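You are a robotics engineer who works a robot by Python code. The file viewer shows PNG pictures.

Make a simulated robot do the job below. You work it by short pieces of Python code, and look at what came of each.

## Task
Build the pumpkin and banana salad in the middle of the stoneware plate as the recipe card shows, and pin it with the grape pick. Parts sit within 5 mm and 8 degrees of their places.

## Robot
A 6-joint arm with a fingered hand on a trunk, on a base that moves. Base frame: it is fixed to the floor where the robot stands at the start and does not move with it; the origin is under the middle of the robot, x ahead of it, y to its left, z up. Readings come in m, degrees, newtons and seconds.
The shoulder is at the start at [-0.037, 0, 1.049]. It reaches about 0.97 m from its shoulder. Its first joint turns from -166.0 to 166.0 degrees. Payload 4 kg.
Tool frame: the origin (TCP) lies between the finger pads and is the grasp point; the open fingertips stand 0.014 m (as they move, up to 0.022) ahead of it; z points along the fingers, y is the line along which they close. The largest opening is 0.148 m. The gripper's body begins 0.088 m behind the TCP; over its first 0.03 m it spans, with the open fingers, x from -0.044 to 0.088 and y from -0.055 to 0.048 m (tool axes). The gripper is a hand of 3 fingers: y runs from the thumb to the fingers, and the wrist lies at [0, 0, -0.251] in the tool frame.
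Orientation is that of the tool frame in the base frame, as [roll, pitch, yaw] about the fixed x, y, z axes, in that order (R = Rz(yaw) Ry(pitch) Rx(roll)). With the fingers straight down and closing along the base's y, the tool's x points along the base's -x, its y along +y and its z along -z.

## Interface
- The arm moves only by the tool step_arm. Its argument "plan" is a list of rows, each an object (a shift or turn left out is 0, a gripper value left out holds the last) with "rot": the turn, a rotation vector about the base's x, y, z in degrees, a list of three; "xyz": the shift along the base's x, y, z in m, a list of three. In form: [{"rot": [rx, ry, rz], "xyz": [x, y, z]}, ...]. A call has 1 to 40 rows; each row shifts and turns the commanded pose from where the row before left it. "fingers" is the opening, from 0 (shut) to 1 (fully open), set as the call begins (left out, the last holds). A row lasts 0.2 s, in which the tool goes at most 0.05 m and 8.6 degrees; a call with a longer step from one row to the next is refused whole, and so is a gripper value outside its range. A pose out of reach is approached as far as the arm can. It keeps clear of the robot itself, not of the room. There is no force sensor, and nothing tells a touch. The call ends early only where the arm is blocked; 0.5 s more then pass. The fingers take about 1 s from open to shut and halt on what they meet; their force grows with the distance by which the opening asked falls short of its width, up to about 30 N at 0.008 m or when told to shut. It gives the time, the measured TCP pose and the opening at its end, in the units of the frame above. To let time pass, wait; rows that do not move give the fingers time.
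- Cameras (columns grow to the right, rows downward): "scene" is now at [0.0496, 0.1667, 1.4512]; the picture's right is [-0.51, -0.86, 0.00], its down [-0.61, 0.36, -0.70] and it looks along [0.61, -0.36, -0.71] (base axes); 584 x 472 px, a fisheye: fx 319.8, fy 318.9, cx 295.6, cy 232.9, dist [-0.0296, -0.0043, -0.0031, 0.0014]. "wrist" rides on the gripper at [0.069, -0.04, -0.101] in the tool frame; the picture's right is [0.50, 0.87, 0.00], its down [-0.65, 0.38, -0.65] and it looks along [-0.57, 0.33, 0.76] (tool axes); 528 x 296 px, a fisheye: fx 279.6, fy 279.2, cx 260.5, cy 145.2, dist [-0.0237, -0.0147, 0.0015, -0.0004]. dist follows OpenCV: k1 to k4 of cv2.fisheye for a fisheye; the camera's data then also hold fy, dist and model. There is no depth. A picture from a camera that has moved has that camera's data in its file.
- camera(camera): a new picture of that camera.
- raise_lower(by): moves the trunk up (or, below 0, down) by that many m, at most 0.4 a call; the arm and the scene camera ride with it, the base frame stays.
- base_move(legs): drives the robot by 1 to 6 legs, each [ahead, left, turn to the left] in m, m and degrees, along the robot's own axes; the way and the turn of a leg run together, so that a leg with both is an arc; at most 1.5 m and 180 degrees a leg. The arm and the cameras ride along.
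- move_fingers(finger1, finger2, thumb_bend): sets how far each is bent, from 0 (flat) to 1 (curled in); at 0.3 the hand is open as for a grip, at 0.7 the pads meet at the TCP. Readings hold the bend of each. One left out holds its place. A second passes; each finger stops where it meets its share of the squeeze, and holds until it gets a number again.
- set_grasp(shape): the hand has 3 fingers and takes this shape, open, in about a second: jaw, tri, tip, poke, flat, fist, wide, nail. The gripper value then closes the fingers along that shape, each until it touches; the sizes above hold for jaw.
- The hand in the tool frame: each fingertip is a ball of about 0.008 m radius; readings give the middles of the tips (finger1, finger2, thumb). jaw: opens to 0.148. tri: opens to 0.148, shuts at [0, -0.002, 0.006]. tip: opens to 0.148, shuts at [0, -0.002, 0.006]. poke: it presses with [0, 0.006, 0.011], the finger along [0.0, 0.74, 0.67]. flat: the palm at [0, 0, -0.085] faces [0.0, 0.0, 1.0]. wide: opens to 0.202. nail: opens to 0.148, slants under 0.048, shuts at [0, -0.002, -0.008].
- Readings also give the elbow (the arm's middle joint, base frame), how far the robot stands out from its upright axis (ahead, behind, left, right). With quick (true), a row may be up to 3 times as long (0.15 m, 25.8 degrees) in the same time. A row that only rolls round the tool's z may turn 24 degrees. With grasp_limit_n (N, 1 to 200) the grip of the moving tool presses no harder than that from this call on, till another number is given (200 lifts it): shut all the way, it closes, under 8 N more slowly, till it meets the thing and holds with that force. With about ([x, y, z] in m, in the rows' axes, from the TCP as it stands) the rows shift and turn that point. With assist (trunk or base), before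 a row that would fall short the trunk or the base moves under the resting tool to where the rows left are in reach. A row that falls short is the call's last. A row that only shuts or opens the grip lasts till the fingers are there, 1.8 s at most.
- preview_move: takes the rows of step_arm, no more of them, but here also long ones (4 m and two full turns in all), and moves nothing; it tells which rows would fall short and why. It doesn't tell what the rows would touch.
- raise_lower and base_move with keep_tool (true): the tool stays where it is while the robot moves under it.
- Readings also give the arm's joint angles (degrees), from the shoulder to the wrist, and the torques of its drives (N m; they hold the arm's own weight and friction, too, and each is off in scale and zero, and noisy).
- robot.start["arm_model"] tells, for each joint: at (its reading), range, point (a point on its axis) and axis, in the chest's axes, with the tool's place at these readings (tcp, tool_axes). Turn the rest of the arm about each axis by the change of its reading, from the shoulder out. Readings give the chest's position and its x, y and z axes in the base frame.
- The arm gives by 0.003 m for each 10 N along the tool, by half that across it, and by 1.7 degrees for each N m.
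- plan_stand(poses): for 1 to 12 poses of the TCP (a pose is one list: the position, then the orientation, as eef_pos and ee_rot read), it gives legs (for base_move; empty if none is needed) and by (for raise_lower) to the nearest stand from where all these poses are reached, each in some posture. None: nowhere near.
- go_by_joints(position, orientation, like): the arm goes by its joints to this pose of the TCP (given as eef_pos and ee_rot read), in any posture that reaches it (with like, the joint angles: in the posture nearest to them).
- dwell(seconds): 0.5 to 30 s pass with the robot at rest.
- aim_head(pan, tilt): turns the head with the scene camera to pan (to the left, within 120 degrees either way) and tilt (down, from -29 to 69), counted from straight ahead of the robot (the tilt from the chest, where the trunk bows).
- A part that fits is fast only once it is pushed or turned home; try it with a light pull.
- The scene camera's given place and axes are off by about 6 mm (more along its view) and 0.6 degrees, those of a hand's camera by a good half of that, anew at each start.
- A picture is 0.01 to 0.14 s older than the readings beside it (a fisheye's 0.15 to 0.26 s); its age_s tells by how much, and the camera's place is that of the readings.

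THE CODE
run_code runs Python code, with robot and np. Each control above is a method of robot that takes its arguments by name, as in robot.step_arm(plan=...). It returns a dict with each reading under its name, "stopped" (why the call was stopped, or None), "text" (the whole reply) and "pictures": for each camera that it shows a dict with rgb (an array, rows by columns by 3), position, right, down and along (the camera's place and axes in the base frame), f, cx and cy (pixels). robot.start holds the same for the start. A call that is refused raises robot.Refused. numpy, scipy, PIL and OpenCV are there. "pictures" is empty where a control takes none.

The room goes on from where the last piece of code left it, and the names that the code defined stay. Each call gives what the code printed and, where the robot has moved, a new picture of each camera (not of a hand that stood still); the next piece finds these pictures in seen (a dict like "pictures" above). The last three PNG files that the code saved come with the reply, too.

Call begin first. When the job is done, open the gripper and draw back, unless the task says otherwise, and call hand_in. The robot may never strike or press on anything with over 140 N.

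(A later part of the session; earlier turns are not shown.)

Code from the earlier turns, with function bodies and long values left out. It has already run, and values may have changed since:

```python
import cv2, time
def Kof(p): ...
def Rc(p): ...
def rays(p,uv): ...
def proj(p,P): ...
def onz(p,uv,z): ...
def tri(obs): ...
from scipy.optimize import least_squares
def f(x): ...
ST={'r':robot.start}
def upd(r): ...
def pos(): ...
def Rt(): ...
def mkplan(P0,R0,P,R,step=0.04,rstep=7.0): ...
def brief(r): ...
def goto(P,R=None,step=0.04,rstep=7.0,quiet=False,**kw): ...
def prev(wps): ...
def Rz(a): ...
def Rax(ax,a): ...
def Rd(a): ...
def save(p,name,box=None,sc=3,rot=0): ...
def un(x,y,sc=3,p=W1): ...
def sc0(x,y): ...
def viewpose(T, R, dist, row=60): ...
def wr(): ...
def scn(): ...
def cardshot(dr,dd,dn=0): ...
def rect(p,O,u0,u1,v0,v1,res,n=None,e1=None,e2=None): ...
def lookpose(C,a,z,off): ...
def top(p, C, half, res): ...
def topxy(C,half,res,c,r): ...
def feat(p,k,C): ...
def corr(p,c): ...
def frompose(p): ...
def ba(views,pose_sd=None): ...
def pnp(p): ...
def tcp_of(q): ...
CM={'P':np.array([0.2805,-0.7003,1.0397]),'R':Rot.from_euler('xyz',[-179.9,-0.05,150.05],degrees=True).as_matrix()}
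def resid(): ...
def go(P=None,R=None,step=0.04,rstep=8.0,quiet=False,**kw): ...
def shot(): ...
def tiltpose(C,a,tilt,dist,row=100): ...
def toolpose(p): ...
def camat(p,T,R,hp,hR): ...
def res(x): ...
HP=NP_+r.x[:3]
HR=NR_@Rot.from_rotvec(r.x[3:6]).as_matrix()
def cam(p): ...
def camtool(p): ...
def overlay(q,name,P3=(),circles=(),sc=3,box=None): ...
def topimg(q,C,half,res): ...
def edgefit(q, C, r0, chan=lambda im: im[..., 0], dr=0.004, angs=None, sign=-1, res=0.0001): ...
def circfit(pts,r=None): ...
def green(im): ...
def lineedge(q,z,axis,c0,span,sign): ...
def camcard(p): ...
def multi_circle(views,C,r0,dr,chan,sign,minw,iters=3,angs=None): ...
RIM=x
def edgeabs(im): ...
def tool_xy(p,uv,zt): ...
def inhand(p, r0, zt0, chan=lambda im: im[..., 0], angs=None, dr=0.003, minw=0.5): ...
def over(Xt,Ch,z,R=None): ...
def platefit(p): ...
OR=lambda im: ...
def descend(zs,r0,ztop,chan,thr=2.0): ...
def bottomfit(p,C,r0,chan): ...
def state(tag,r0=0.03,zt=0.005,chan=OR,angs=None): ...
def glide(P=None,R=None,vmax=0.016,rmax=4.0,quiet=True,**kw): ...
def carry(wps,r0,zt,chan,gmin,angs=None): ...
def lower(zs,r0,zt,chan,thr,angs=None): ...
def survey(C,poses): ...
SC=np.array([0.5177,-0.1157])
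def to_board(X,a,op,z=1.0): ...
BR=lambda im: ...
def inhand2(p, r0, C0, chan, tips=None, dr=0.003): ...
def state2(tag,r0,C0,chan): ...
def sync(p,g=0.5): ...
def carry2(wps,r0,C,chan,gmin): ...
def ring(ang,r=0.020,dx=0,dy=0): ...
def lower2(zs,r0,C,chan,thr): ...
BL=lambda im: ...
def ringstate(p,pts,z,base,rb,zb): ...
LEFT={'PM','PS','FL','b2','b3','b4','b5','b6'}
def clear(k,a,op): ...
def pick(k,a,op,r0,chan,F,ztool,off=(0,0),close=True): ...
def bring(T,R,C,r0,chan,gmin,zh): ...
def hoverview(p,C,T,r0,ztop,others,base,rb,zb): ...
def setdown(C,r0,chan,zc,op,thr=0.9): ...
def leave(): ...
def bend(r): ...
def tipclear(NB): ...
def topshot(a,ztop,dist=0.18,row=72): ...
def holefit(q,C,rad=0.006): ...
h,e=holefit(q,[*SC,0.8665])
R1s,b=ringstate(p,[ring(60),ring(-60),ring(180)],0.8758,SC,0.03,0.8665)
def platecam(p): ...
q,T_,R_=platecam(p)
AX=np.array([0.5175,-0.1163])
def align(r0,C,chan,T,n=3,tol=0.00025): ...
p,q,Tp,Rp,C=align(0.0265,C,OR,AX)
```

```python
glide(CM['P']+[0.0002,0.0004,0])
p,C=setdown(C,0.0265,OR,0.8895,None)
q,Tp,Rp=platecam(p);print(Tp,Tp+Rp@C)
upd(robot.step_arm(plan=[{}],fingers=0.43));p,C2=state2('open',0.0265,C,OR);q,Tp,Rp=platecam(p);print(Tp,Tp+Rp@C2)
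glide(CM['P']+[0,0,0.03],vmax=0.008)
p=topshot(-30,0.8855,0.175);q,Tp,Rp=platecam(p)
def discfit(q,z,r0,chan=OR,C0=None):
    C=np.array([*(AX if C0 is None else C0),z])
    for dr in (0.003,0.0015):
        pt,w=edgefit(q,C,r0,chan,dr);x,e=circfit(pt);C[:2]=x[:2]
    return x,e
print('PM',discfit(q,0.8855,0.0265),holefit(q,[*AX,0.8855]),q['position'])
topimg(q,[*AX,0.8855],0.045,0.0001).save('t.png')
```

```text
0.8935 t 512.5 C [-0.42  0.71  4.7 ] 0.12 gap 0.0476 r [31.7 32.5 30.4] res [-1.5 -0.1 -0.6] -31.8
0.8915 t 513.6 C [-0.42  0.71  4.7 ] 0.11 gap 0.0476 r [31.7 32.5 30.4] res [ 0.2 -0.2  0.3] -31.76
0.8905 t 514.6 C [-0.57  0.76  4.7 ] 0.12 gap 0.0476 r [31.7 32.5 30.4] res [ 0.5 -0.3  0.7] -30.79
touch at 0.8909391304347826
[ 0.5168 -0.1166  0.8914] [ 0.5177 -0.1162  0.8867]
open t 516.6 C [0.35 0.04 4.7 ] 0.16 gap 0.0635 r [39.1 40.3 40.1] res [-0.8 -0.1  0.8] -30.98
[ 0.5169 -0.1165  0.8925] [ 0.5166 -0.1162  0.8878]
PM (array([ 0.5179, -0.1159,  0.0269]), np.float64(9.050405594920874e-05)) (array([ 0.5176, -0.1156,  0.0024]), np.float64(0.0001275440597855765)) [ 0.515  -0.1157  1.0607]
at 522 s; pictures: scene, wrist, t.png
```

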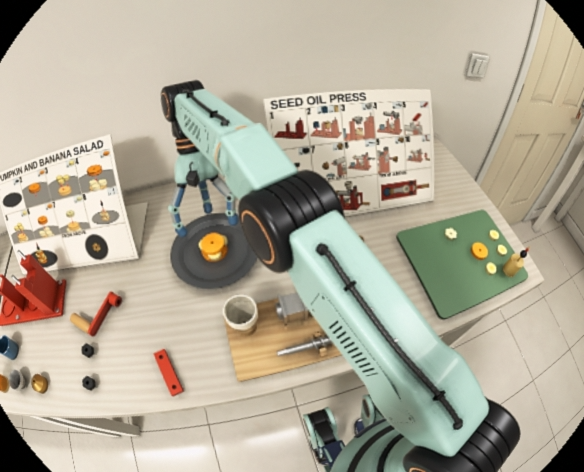

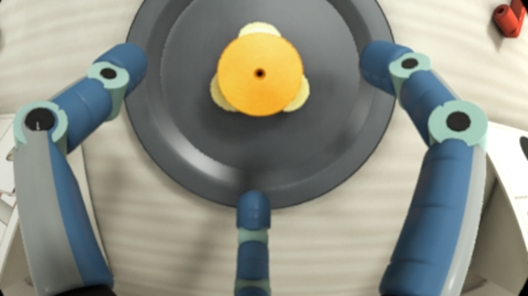

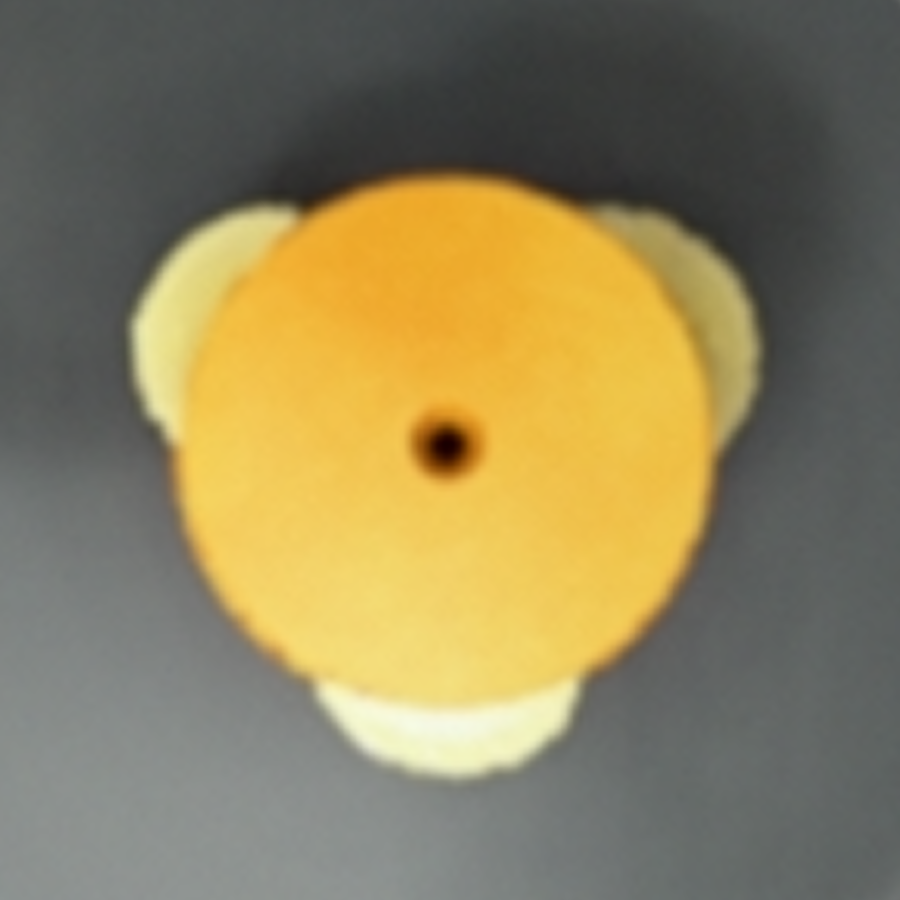

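```python
SC=np.array([0.5177,-0.1161])
print(LEFT,[(a,round(clear('b4',a,0.28)[0]*1000),clear('b4',a,0.28)[1]) for a in range(-190,-119,10)])
go(CM['P']+[0,0,0.02],Rd(-30),quiet=True)
p,C=pick('b4',-165,0.28,0.0149,BR,2,0.0062)
save(p,'t.png',box=(150,40,370,220),sc=5)
```

```text
{'PS', 'b3', 'FL', 'b2', 'b4'} [(-190, 3, 'b3'), (-180, 7, 'b3'), (-170, 12, 'b3'), (-160, 17, 'b3'), (-150, 14, 'b3'), (-140, 9, 'b3'), (-130, 4, 'b3'), (-120, 0, 'b3')]
clear (np.float64(0.014621096536001368), 'b3')
seen [-0.0006  0.0003  0.0351] 0.00014553423818901116 top 0.8663713404923282
0.878 t 537.2 C [ 3.15 -0.64  6.2 ] 0.22 gap 0.0409 r [28.  28.1 27.5] res [-1.7  0.4 -0.9] -29.71
0.877 t 538.1 C [ 2.38 -0.27  6.2 ] 0.25 gap 0.0409 r [28.  28.1 27.5] res [-0.1  0.1 -0.6] -29.94
0.8763 t 539.2 C [1.62 0.12 6.2 ] 0.28 gap 0.0409 r [28.  28.1 27.5] res [-0.3  0.3 -1. ] -29.55
0.8756 t 540.0 C [1.61 0.17 6.2 ] 0.3 gap 0.0411 r [28.  28.1 27.5] res [-0.3  0.3 -0.3] -29.78
0.8749 t 541.0 C [1.02 0.5  6.2 ] 0.21 gap 0.0417 r [28.5 28.3 27.5] res [-0.2  0.3  0. ] -28.59
shut t 542.4 C [0.75 0.44 6.2 ] 0.21 gap 0.0291 r [23.1 19.4 21.9] res [-0.5  0.8  0.6] -28.71
lift t 544.3 C [0.91 0.42 6.2 ] 0.2 gap 0.0291 r [23.1 19.4 21.9] res [-0.7  0.6 -0.3] -29.52
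at 544 s; pictures: scene, wrist, t.png
```

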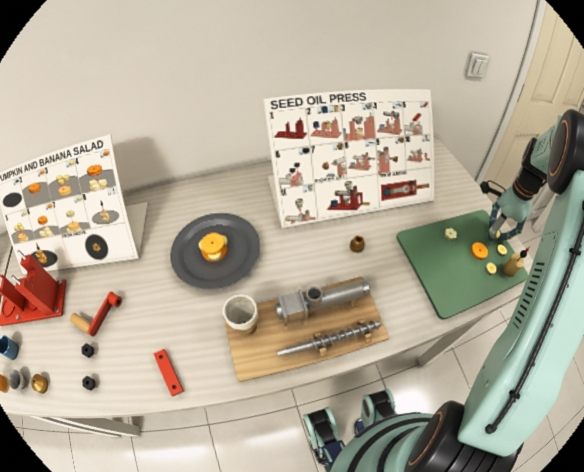

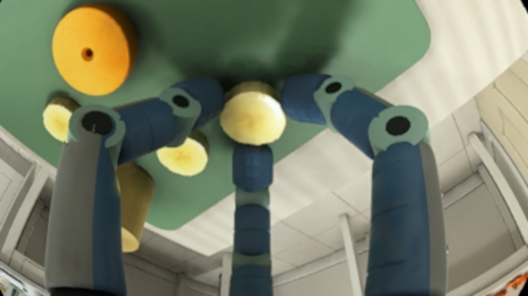

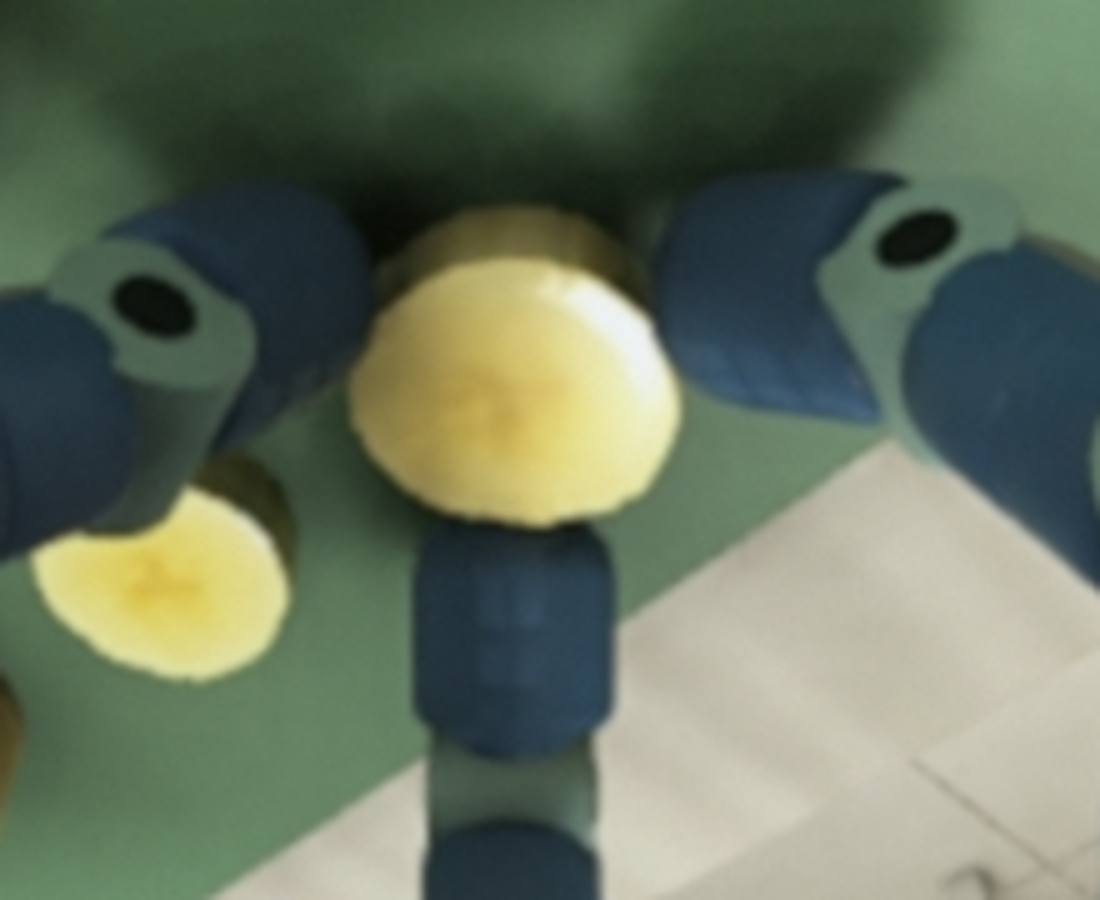

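```python
LEFT.discard('b4')
T=ring(0,0.020)
p,C=bring(T,Rd(-120),C,0.0149,BR,0.018,0.914)
def hover2(p,C,T,r0,others,zo,rb,zb):
    q,Tp,Rp=platecam(p);H=Tp+Rp@C;err=H[:2]-T
    print('TCP',Tp,'cmd',CM['P'],'held',H,'err mm',(err*1000).round(1))
    overlay(q,'t.png',[[*SC,zb]],[([*SC,zb],rb),(H,r0)]+[([*o[:2],zo],0.015) for o in others],sc=5,box=(130,20,390,220))
    return err,Tp[2]-CM['P'][2]
err,dz=hover2(p,C,T,0.0149,[],0.896,0.0265,0.8865)
```

```text
[ 0.363 -0.805  0.93 ] t 546.3 C [1.08 0.55 6.2 ] 0.32 gap 0.0291 r [23.1 19.4 21.9] res [-0.3 -0.  -0.7] -28.61
[ 0.43 -0.56  0.93] t 550.9 C [0.87 0.41 6.2 ] 0.22 gap 0.0287 r [22.  21.3 21.9] res [ 0.7  0.6 -1.2] -23.16
[ 0.455 -0.27   0.944] t 556.3 C [2.07 1.26 6.2 ] 0.39 gap 0.0276 r [22.7 21.3 22. ] res [-0.7  2.2  0.5] -23.4
[ 0.536 -0.117  0.944] t 559.8 C [1.69 0.43 6.2 ] 0.16 gap 0.0274 r [22.7 19.7 22. ] res [-0.2 -0.1 -0.3] -31.59
hover t 562.0 C [1.82 0.74 6.2 ] 0.29 gap 0.0274 r [22.7 19.7 22. ] res [ 0.  -0.3  1.2] -32.6
TCP [ 0.537  -0.1178  0.9157] cmd [ 0.5365 -0.1174  0.914 ] held [ 0.5386 -0.1166  0.9095] err mm [ 0.9 -0.5]
at 562 s; pictures: scene, wrist, t.png
```

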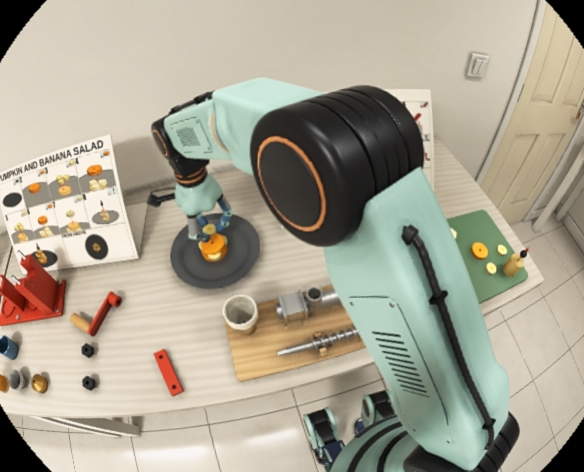

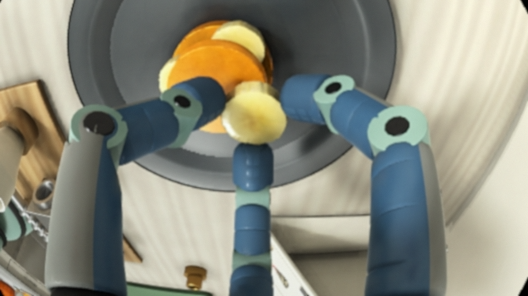

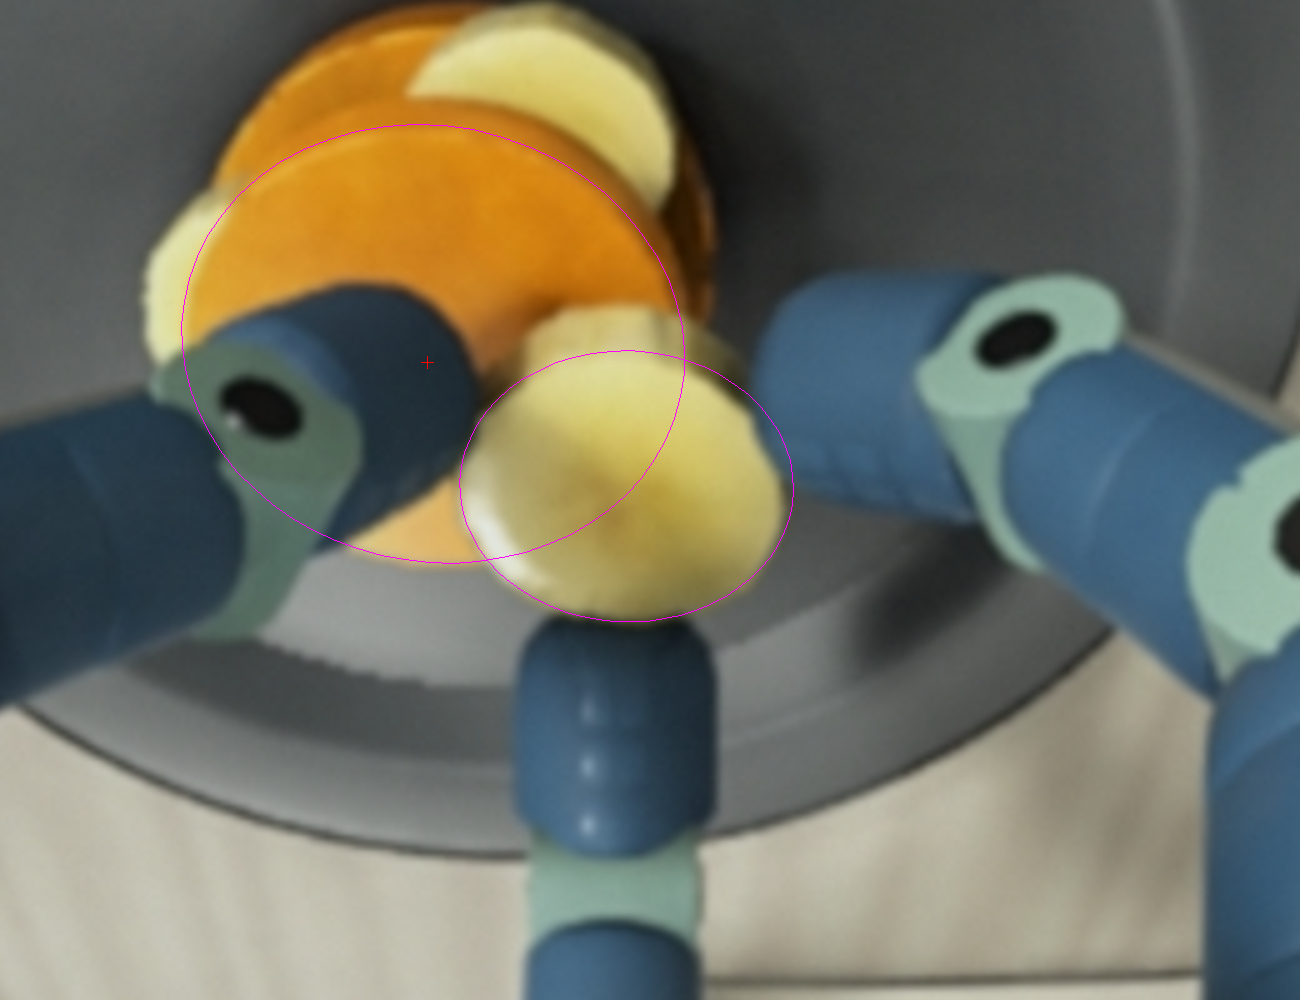

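```python
glide(CM['P']-[0.0004,0.0,0])
setdown(C,0.0149,BR,0.9012,0.25)
p=leave()
def ring2(p,pts,z,rb,zb):
    q,Tp,Rp=platecam(p);out=[]
    for T in pts:
        C=np.array([*T,z])
        for dr in (0.004,0.002):
            pt,w=edgefit(q,C,0.0149,BL,dr);x,e=circfit(pt,0.0149);C[:2]=x[:2]
        d=C[:2]-SC;out.append(C.copy())
        print('banana',C.round(4),'rel',(d*1000).round(1),'r %.1f ang %.1f'%(np.hypot(*d)*1000,np.degrees(np.arctan2(d[1],d[0]))),'fit',round(e*1000,2))
    overlay(q,'t.png',[[*SC,zb]],[([*SC,zb],rb)]+[(c,0.0149) for c in out],sc=5,box=(140,0,380,190))
    return out
R2s=ring2(p,[ring(0)],0.8958,0.0265,0.8865)
```

```text
0.9052 t 563.9 C [1.98 0.92 6.2 ] 0.28 gap 0.0274 r [22.7 19.7 22. ] res [-0.2 -0.8  1.5] -32.52
0.9032 t 564.9 C [2.04 0.94 6.2 ] 0.32 gap 0.0274 r [22.7 19.7 22. ] res [-0.1  0.1  0.4] -32.59
0.9022 t 565.8 C [1.98 0.91 6.2 ] 0.33 gap 0.0274 r [22.7 19.7 22. ] res [ 0.8 -0.5  1.1] -32.02
0.9015 t 566.7 C [1.99 0.91 6.2 ] 0.27 gap 0.0276 r [22.7 19.7 22. ] res [ 0.4 -0.   0.7] -31.98
0.9008 t 567.6 C [1.93 0.99 6.2 ] 0.28 gap 0.0276 r [22.7 19.7 22. ] res [ 0.3 -0.   1.3] -29.53
touch at 0.9021304347826088
open t 569.7 C [3.   0.28 6.2 ] 0.3 gap 0.0359 r [26.7 26.3 26.4] res [-1.1 -0.7  1.3] -32.06
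banana [ 0.5369 -0.1161  0.8958] rel [19.2  0. ] r 19.2 ang 0.1 fit 0.31
at 575 s; pictures: scene, wrist, t.png
```

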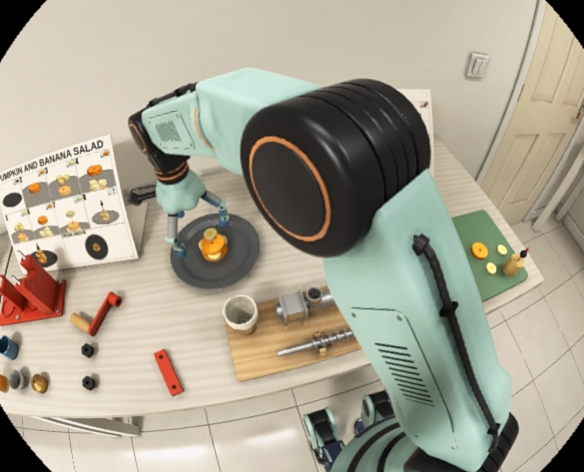

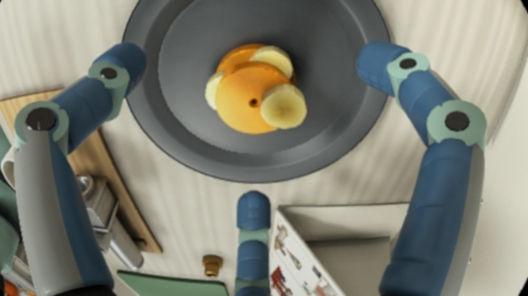

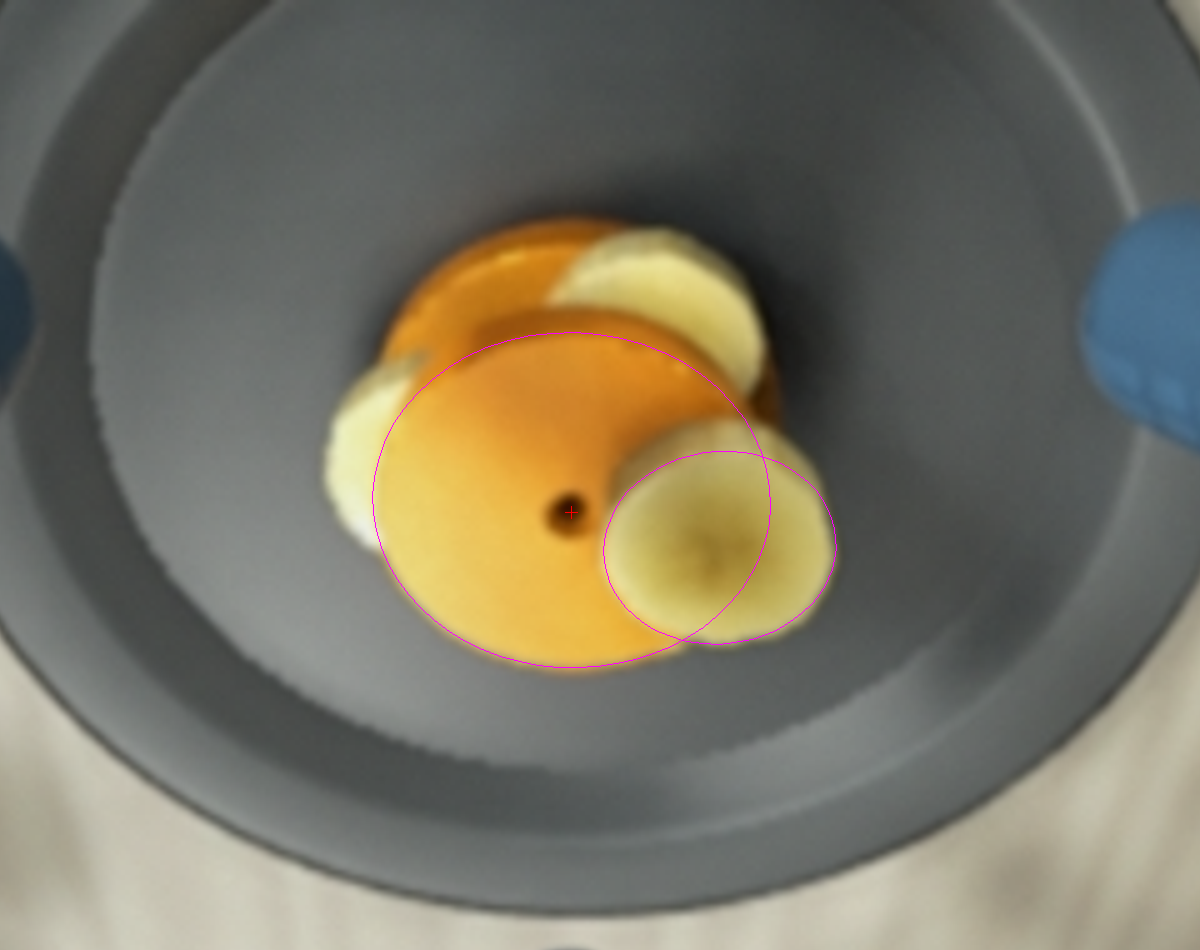

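```python
cl=[(round(clear('b3',a,0.27)[0]*1000),a,clear('b3',a,0.27)[1]) for a in range(-190,-119,5)];print(cl)
a=max(cl)[1]
assert max(cl)[0]>=10
p,C=pick('b3',a,0.27,0.0149,BR,2,0.0062)
save(p,'t.png',box=(150,40,370,220),sc=5)
```

```text
[(-1, -190, 'holder'), (3, -185, 'holder'), (7, -180, 'holder'), (10, -175, 'holder'), (14, -170, 'holder'), (17, -165, 'holder'), (19, -160, 'holder'), (17, -155, 'holder'), (13, -150, 'holder'), (10, -145, 'holder'), (6, -140, 'holder'), (3, -135, 'holder'), (-2, -130, 'holder'), (-7, -125, 'holder'), (-11, -120, 'holder')]
clear (np.float64(0.01904177019571152), 'holder')
seen [-0.0015  0.0021  0.0345] 0.00010732436519010277 top 0.8665881947740774
0.878 t 586.9 C [ 3.09 -1.07  6.2 ] 0.24 gap 0.0422 r [27.9 27.6 27.6] res [-0.2 -0.9 -0.2] -27.83
0.877 t 587.9 C [ 1.43 -1.89  6.2 ] 0.24 gap 0.0422 r [27.9 27.6 27.6] res [ 0.7 -1.  -0.8] -28.16
0.8763 t 588.6 C [ 1.8  -1.45  6.2 ] 0.27 gap 0.0422 r [27.9 27.6 27.6] res [ 0.7 -1.  -0.1] -27.61
0.8756 t 589.5 C [ 0.9  -1.47  6.2 ] 0.29 gap 0.0422 r [27.9 27.6 27.6] res [-1.2 -1.6  0.6] -28.15
0.8749 t 590.7 C [ 0.72 -0.78  6.2 ] 0.31 gap 0.0378 r [25.1 24.9 26. ] res [-0.7 -1.   0.1] -26.95
shut t 591.9 C [-0.15 -0.29  6.2 ] 0.28 gap 0.0308 r [22.8 21.4 23.4] res [-0.8 -0.9  0.4] -26.66
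lift t 593.8 C [-0.36  0.08  6.2 ] 0.32 gap 0.0313 r [22.8 21.1 23.1] res [-0.1 -0.8 -0.8] -27.2
at 594 s; pictures: scene, wrist, t.png
```

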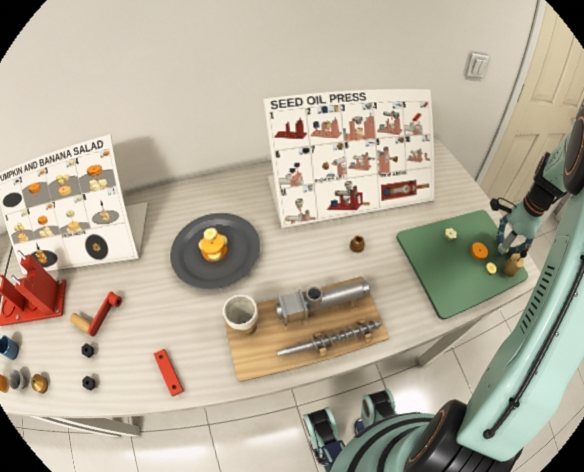

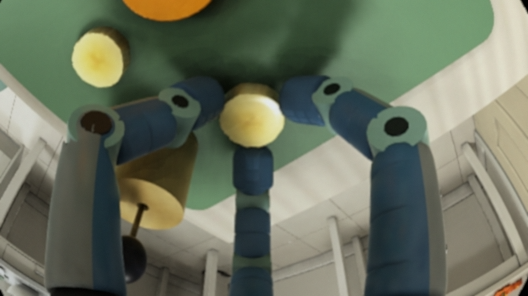

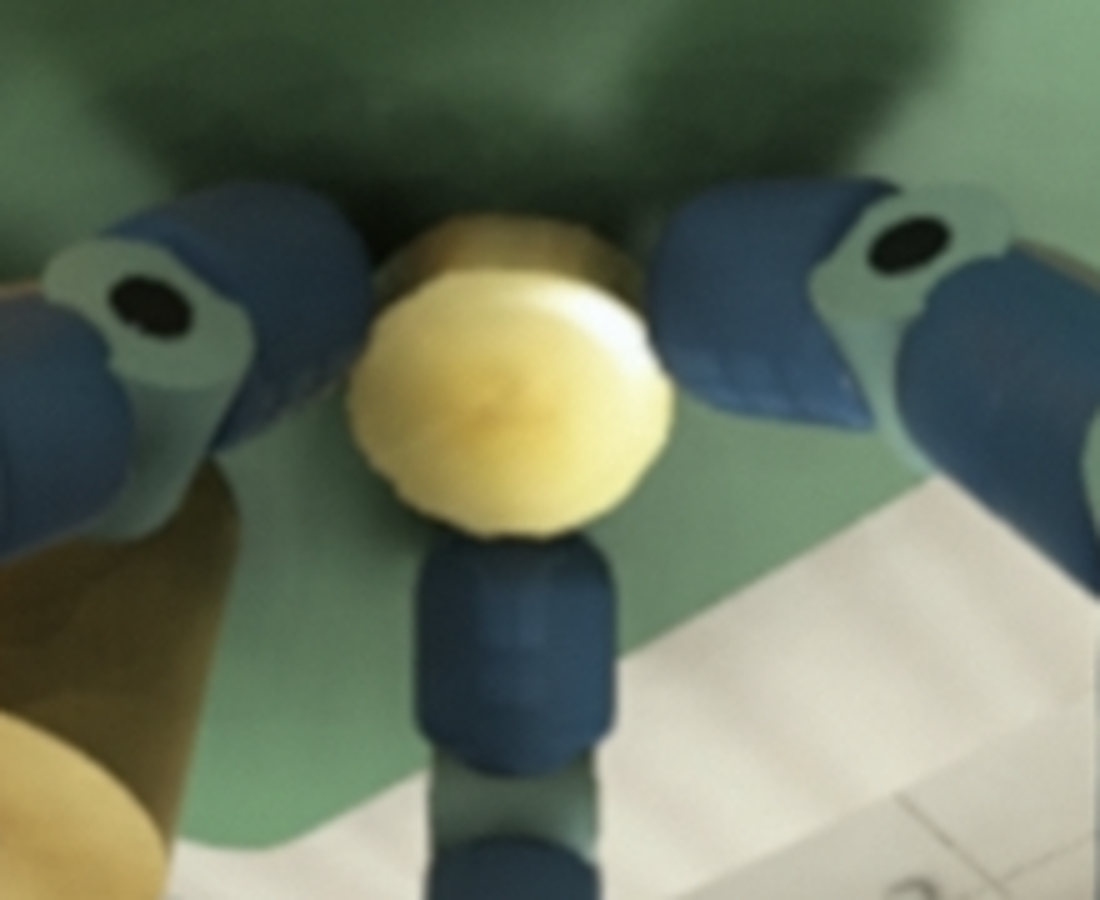

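```python
LEFT.discard('b3')
upd(robot.step_arm(plan=[{}],fingers=0.0,grasp_limit_n=2.5));p,C=state2('shut',0.0149,C,BR)
upd(robot.step_arm(plan=[{'xyz':[0.012,0,0]},{'xyz':[-0.012,0,0]}]*2));p,C=state2('shake',0.0149,C,BR)
assert ST['r']['finger_gap']>0.02
T=ring(120,0.0203)
p,C=bring(T,Rd(-120),C,0.0149,BR,0.018,0.914)
err,dz=hover2(p,C,T,0.0149,R2s,0.8958,0.0265,0.8865);tipclear([R2s[0][:2]])
```

```text
shut t 594.9 C [-0.67  0.06  6.2 ] 0.3 gap 0.0309 r [21.9 20.1 23.1] res [-0.1 -0.7 -0.9] -27.55
shake t 596.6 C [-0.21 -0.25  6.2 ] 0.29 gap 0.0312 r [21.5 20.1 22.6] res [ 0.  -0.7 -0.7] -26.97
[ 0.315 -0.798  0.93 ] t 598.6 C [-1.15 -0.89  6.2 ] 0.2 gap 0.0305 r [19.9 20.1 22.6] res [ 0.5 -1.2 -0.3] -26.1
[ 0.43 -0.56  0.93] t 603.6 C [0.05 0.25 6.2 ] 0.34 gap 0.0286 r [21.5 20.1 22.5] res [ 0.9 -1.3  0.2] -23.83
[ 0.455 -0.27   0.944] t 608.7 C [0.54 1.8  6.2 ] 0.38 gap 0.0305 r [22.  20.3 22.1] res [ 0.4 -0.5  1.2] -23.94
[ 0.506 -0.098  0.944] t 612.7 C [-0.36  0.86  6.2 ] 0.3 gap 0.0303 r [21.9 21.3 22.1] res [-1.1  0.5 -0.5] -30.76
hover t 614.6 C [-0.32  0.03  6.2 ] 0.31 gap 0.0303 r [22.3 20.8 22.1] res [-0.8 -0.4  0.1] -31.4
TCP [ 0.5064 -0.0983  0.9145] cmd [ 0.507  -0.0978  0.914 ] held [ 0.5062 -0.0987  0.9083] err mm [-1.3 -0.2]
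tip to neighbours mm [np.float64(30.8)]
tip to neighbours mm [np.float64(29.4)]
tip to neighbours mm [np.float64(57.2)]
at 615 s; pictures: scene, wrist, t.png
```

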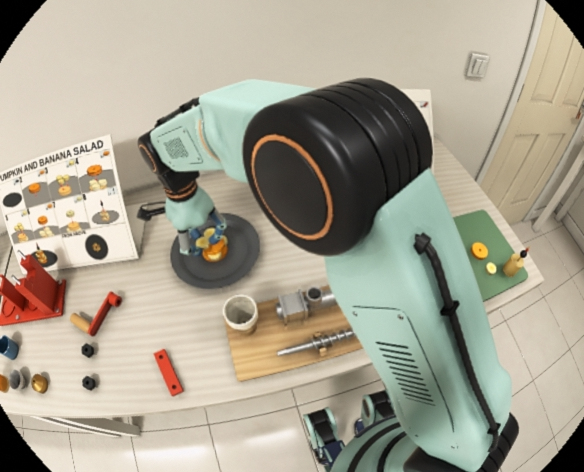

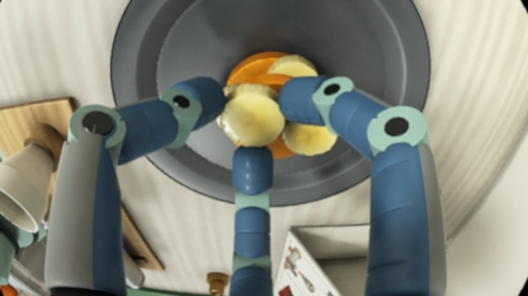

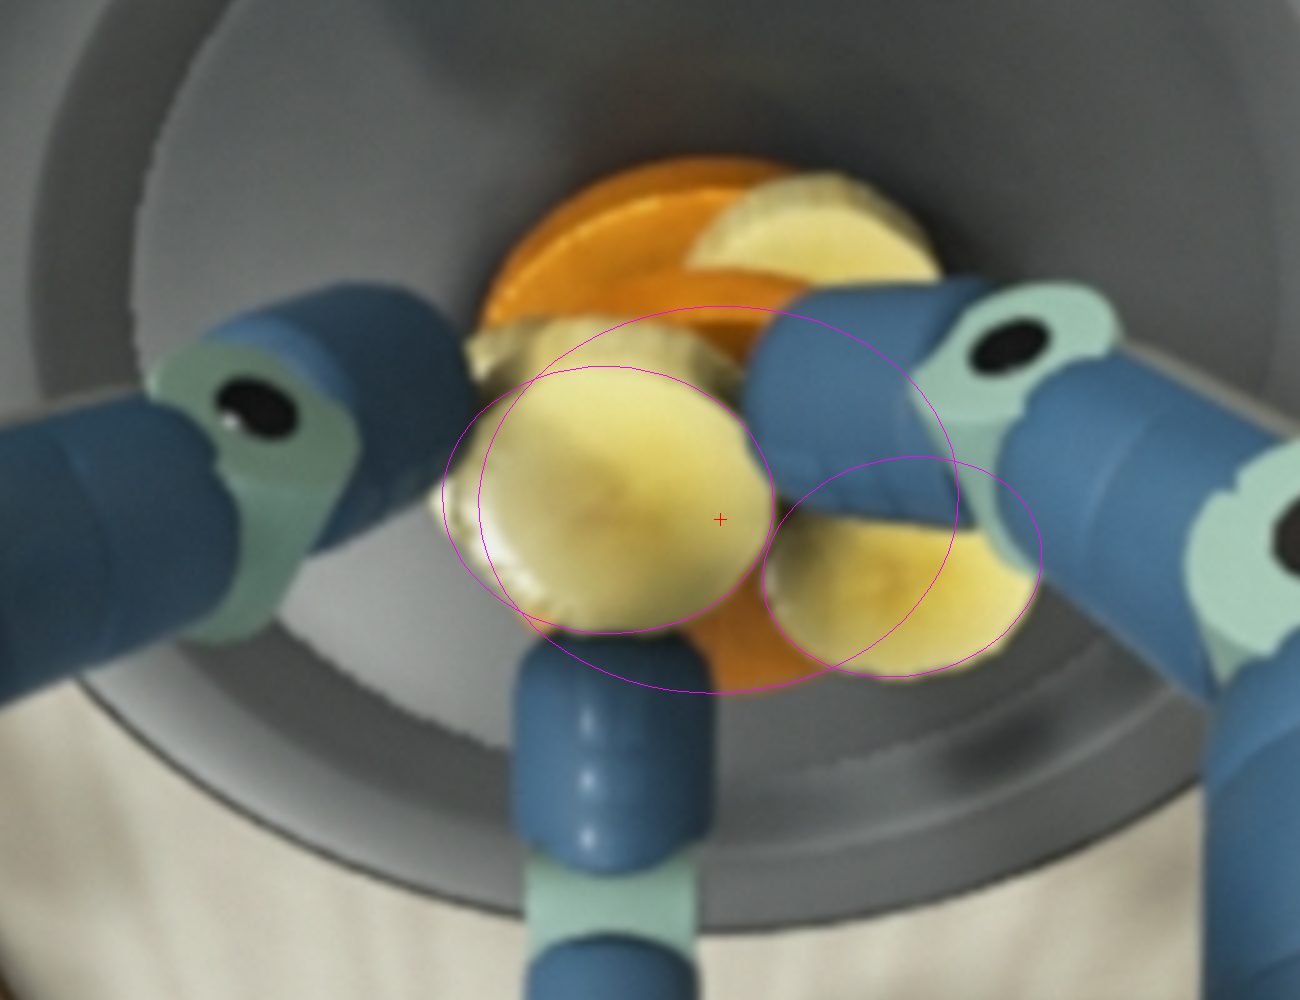

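```python
glide(CM['P']+[0.0011,0.0002,0])
setdown(C,0.0149,BR,0.9025,0.25)
p=leave()
R2s=ring2(p,[ring(0),ring(120)],0.8958,0.0265,0.8865)
```

```text
0.9065 t 616.7 C [-0.14  0.12  6.2 ] 0.2 gap 0.0302 r [22.3 20.8 22.1] res [-0.5 -2.   0.6] -31.27
0.9045 t 617.6 C [-0.07  0.11  6.2 ] 0.27 gap 0.0301 r [20.7 20.2 22.1] res [ 0.6 -0.8  0.6] -31.24
0.9035 t 618.6 C [-0.58  0.2   6.2 ] 0.19 gap 0.0301 r [20.7 20.2 22.1] res [ 0.2 -1.9  0.2] -30.97
0.9028 t 619.7 C [-0.36  0.15  6.2 ] 0.28 gap 0.0307 r [21.6 21.5 22.1] res [-1.2 -1.5 -1.8] -31.34
0.9021 t 620.6 C [-0.07 -0.08  6.2 ] 0.2 gap 0.0293 r [22.1 21.5 22.1] res [-1.2 -1.5 -1.1] -31.04
0.9014 t 621.5 C [-0.15  0.07  6.2 ] 0.2 gap 0.0293 r [22.1 21.5 22.1] res [-1.1 -0.5 -0.2] -30.4
touch at 0.9018086956521739
open t 623.4 C [-0.29 -0.34  6.2 ] 0.26 gap 0.0375 r [27.3 25.6 26.1] res [-1.1 -0.5 -0.9] -30.62
banana [ 0.5368 -0.1162  0.8958] rel [19.1 -0.1] r 19.1 ang -0.3 fit 0.26
banana [ 0.5076 -0.0988  0.8958] rel [-10.1  17.3] r 20.0 ang 120.2 fit 0.29
at 628 s; pictures: scene, wrist, t.png
```

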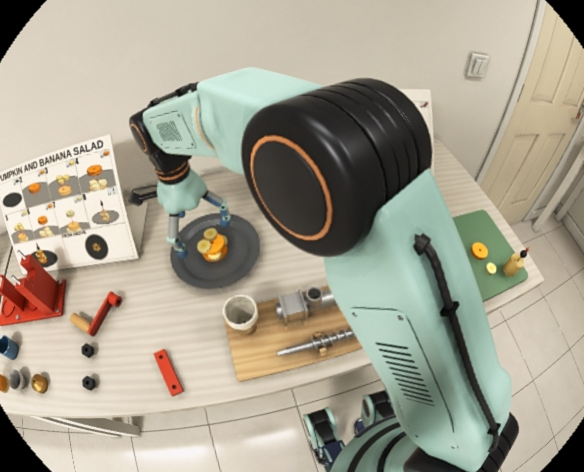

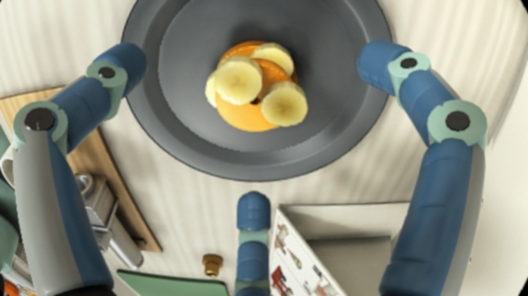

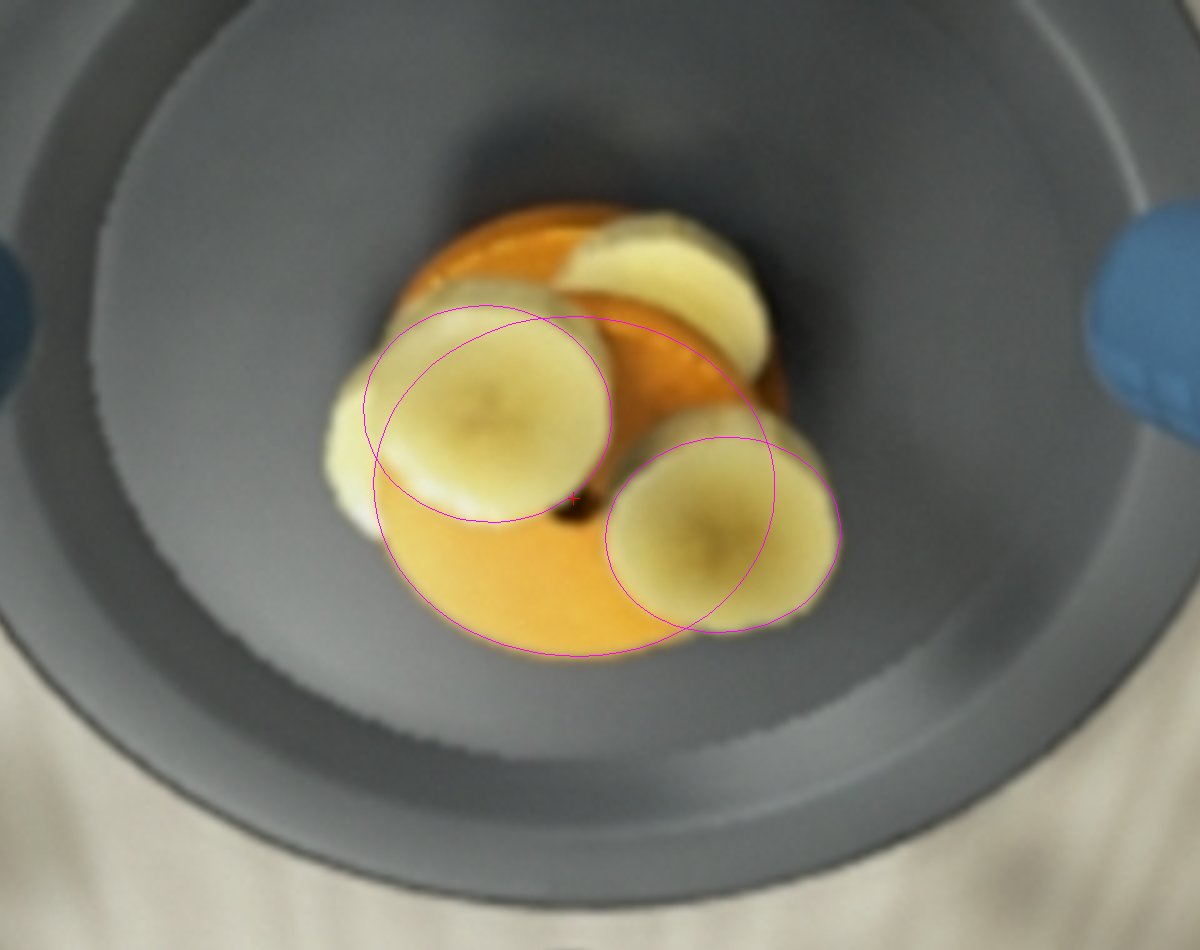

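```python
upd(robot.step_arm(plan=[{}],grasp_limit_n=2))
p,C=pick('b2',-82,0.32,0.0149,BR,2,0.0062,off=(0,0.0065),close=False)
save(p,'t0.png')
glide(CM['P']+[0,0,0.0005]);p,C=state2('up',0.0149,C,BR)
for i in range(2):
    r=upd(robot.move_fingers(finger1=bend(0.0245),finger2=bend(0.0245),thumb_bend=bend(0.0215)));p,C=state2('f12',0.0149,C,BR)
for i in range(3):
    r=upd(robot.move_fingers(thumb_bend=bend(0.012)));p,C=state2('thumb',0.0149,C,BR)
    if np.hypot(*p['tips'][2,:2])<0.014: break
save(p,'t.png',box=(150,40,370,220),sc=5)
```

```text
clear (np.float64(0.011589124268961797), 'PS')
seen [-0.0005 -0.0002  0.0324] 0.00016095819324568432 top 0.8674654281950539
0.878 t 640.6 C [2.67 5.55 6.2 ] 0.28 gap 0.0471 r [31.  32.2 30.9] res [-0.6 -0.9 -0.4] -22.97
0.877 t 641.7 C [1.93 5.96 6.2 ] 0.21 gap 0.0471 r [31.  32.2 30.9] res [ 1.  -0.2 -0.2] -22.63
0.8763 t 642.5 C [1.99 6.02 6.2 ] 0.23 gap 0.0471 r [31.  32.2 30.9] res [ 1.  -0.2  0.5] -22.86
0.8756 t 643.4 C [1.18 6.43 6.2 ] 0.2 gap 0.0471 r [31.  32.2 30.9] res [-0.2 -0.5  1.5] -22.96
0.8749 t 644.4 C [0.46 6.88 6.2 ] 0.13 gap 0.0472 r [31.  32.2 30.9] res [-1.6 -0.8 -0.4] -22.63
0.8742 t 645.2 C [0.47 6.88 6.2 ] 0.1 gap 0.0472 r [31.  32.2 30.9] res [-1.6 -0.8  0.3] -22.79
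0.8735 t 646.4 C [0.22 6.5  6.2 ] 0.15 gap 0.0478 r [31.  32.2 32.1] res [-1.  -0.7  0.6] -21.2
up t 647.2 C [0.41 6.59 6.2 ] 0.11 gap 0.0467 r [31.  32.2 31. ] res [-1.1 -0.8  0.4] -20.74
f12 t 648.8 C [0.26 7.14 6.2 ] 0.11 gap 0.0363 r [27.7 28.1 31. ] res [-1.6 -0.8  0.3] -21.25
f12 t 650.5 C [-0.44  6.49  6.2 ] 0.1 gap 0.0321 r [24.9 25.1 29.3] res [-1.7 -0.8  0.3] -21.36
thumb t 651.9 C [-0.46  6.43  6.2 ] 0.11 gap 0.0315 r [24.9 25.1 29.3] res [-1.7 -0.8  0.3] -21.2
thumb t 653.3 C [-0.41  6.36  6.2 ] 0.12 gap 0.0309 r [24.9 25.1 27.9] res [-1.7 -0.8  0.3] -21.05
thumb t 654.7 C [-0.43  6.4   6.2 ] 0.1 gap 0.0304 r [24.9 25.1 27.9] res [-1.7 -0.8  0.3] -21.39
at 655 s; pictures: scene, wrist, t0.png, t.png
```

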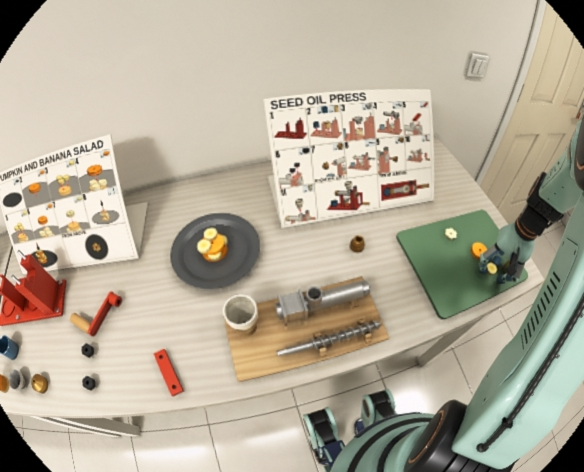

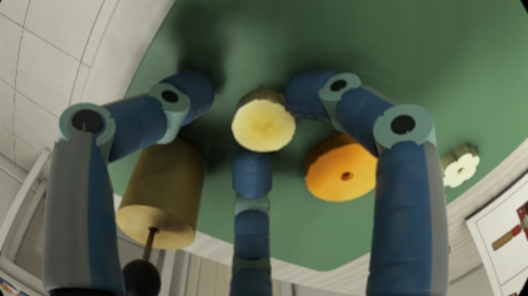

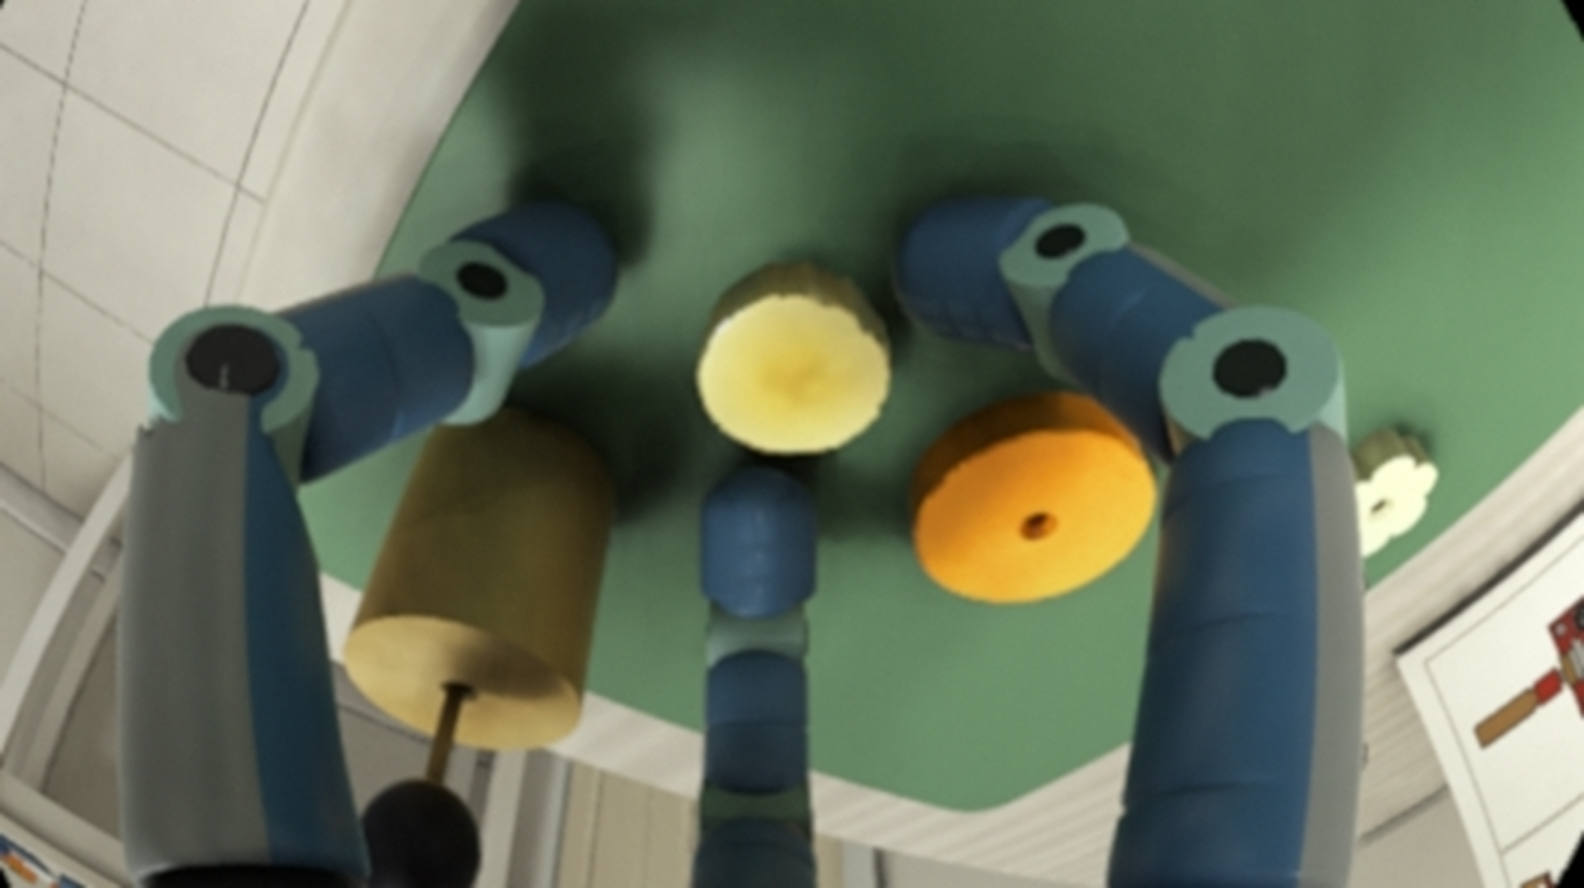

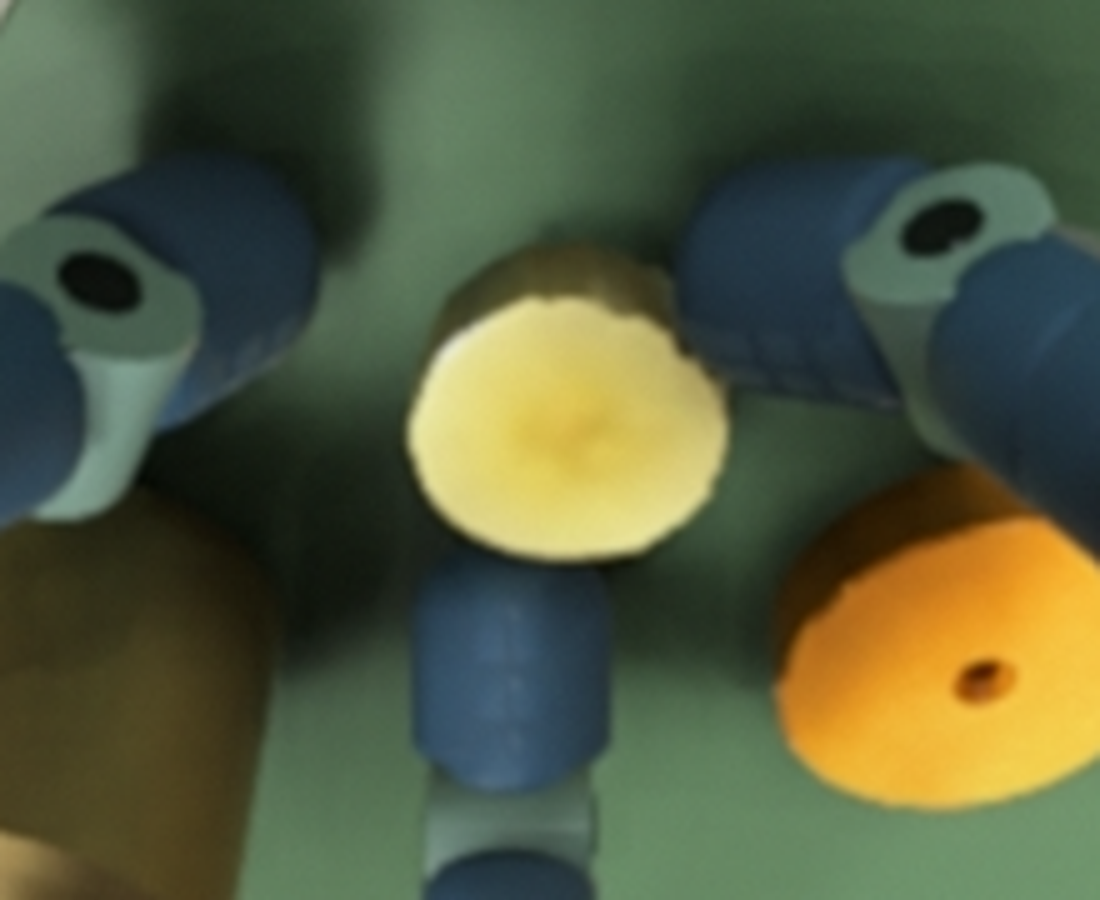

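```python
glide(CM['P']+[0,0,0.0005]);p,C=state2('up',0.0149,C,BR)
for i in range(5):
    r=upd(robot.move_fingers(thumb_bend=bend(0.012)));p,C=state2('thumb',0.0149,C,BR)
    if np.hypot(*p['tips'][2,:2])<0.014: break
save(p,'t.png',box=(150,40,370,220),sc=5)
```

```text
up t 655.5 C [-0.43  6.39  6.2 ] 0.1 gap 0.0304 r [24.9 25.1 27.9] res [-1.7 -0.8 -0.2] -21.05
thumb t 656.9 C [-0.42  6.36  6.2 ] 0.1 gap 0.0297 r [24.9 25.1 26.8] res [-1.7 -0.8 -0.2] -21.1
thumb t 658.3 C [-0.45  6.38  6.2 ] 0.1 gap 0.0286 r [24.9 25.1 25.7] res [-1.7 -0.8 -0.2] -21.33
thumb t 659.7 C [-0.5   6.37  6.2 ] 0.11 gap 0.0276 r [24.9 25.1 24.5] res [-1.7 -0.8 -0.2] -21.51
thumb t 661.1 C [-0.52  6.35  6.2 ] 0.1 gap 0.0269 r [24.9 25.1 22.7] res [-1.7 -0.8 -0.2] -21.32
thumb t 662.5 C [-0.54  6.35  6.2 ] 0.11 gap 0.0261 r [24.9 25.1 22.7] res [-1.7 -0.8 -0.3] -21.14
at 663 s; pictures: scene, wrist, t.png
```

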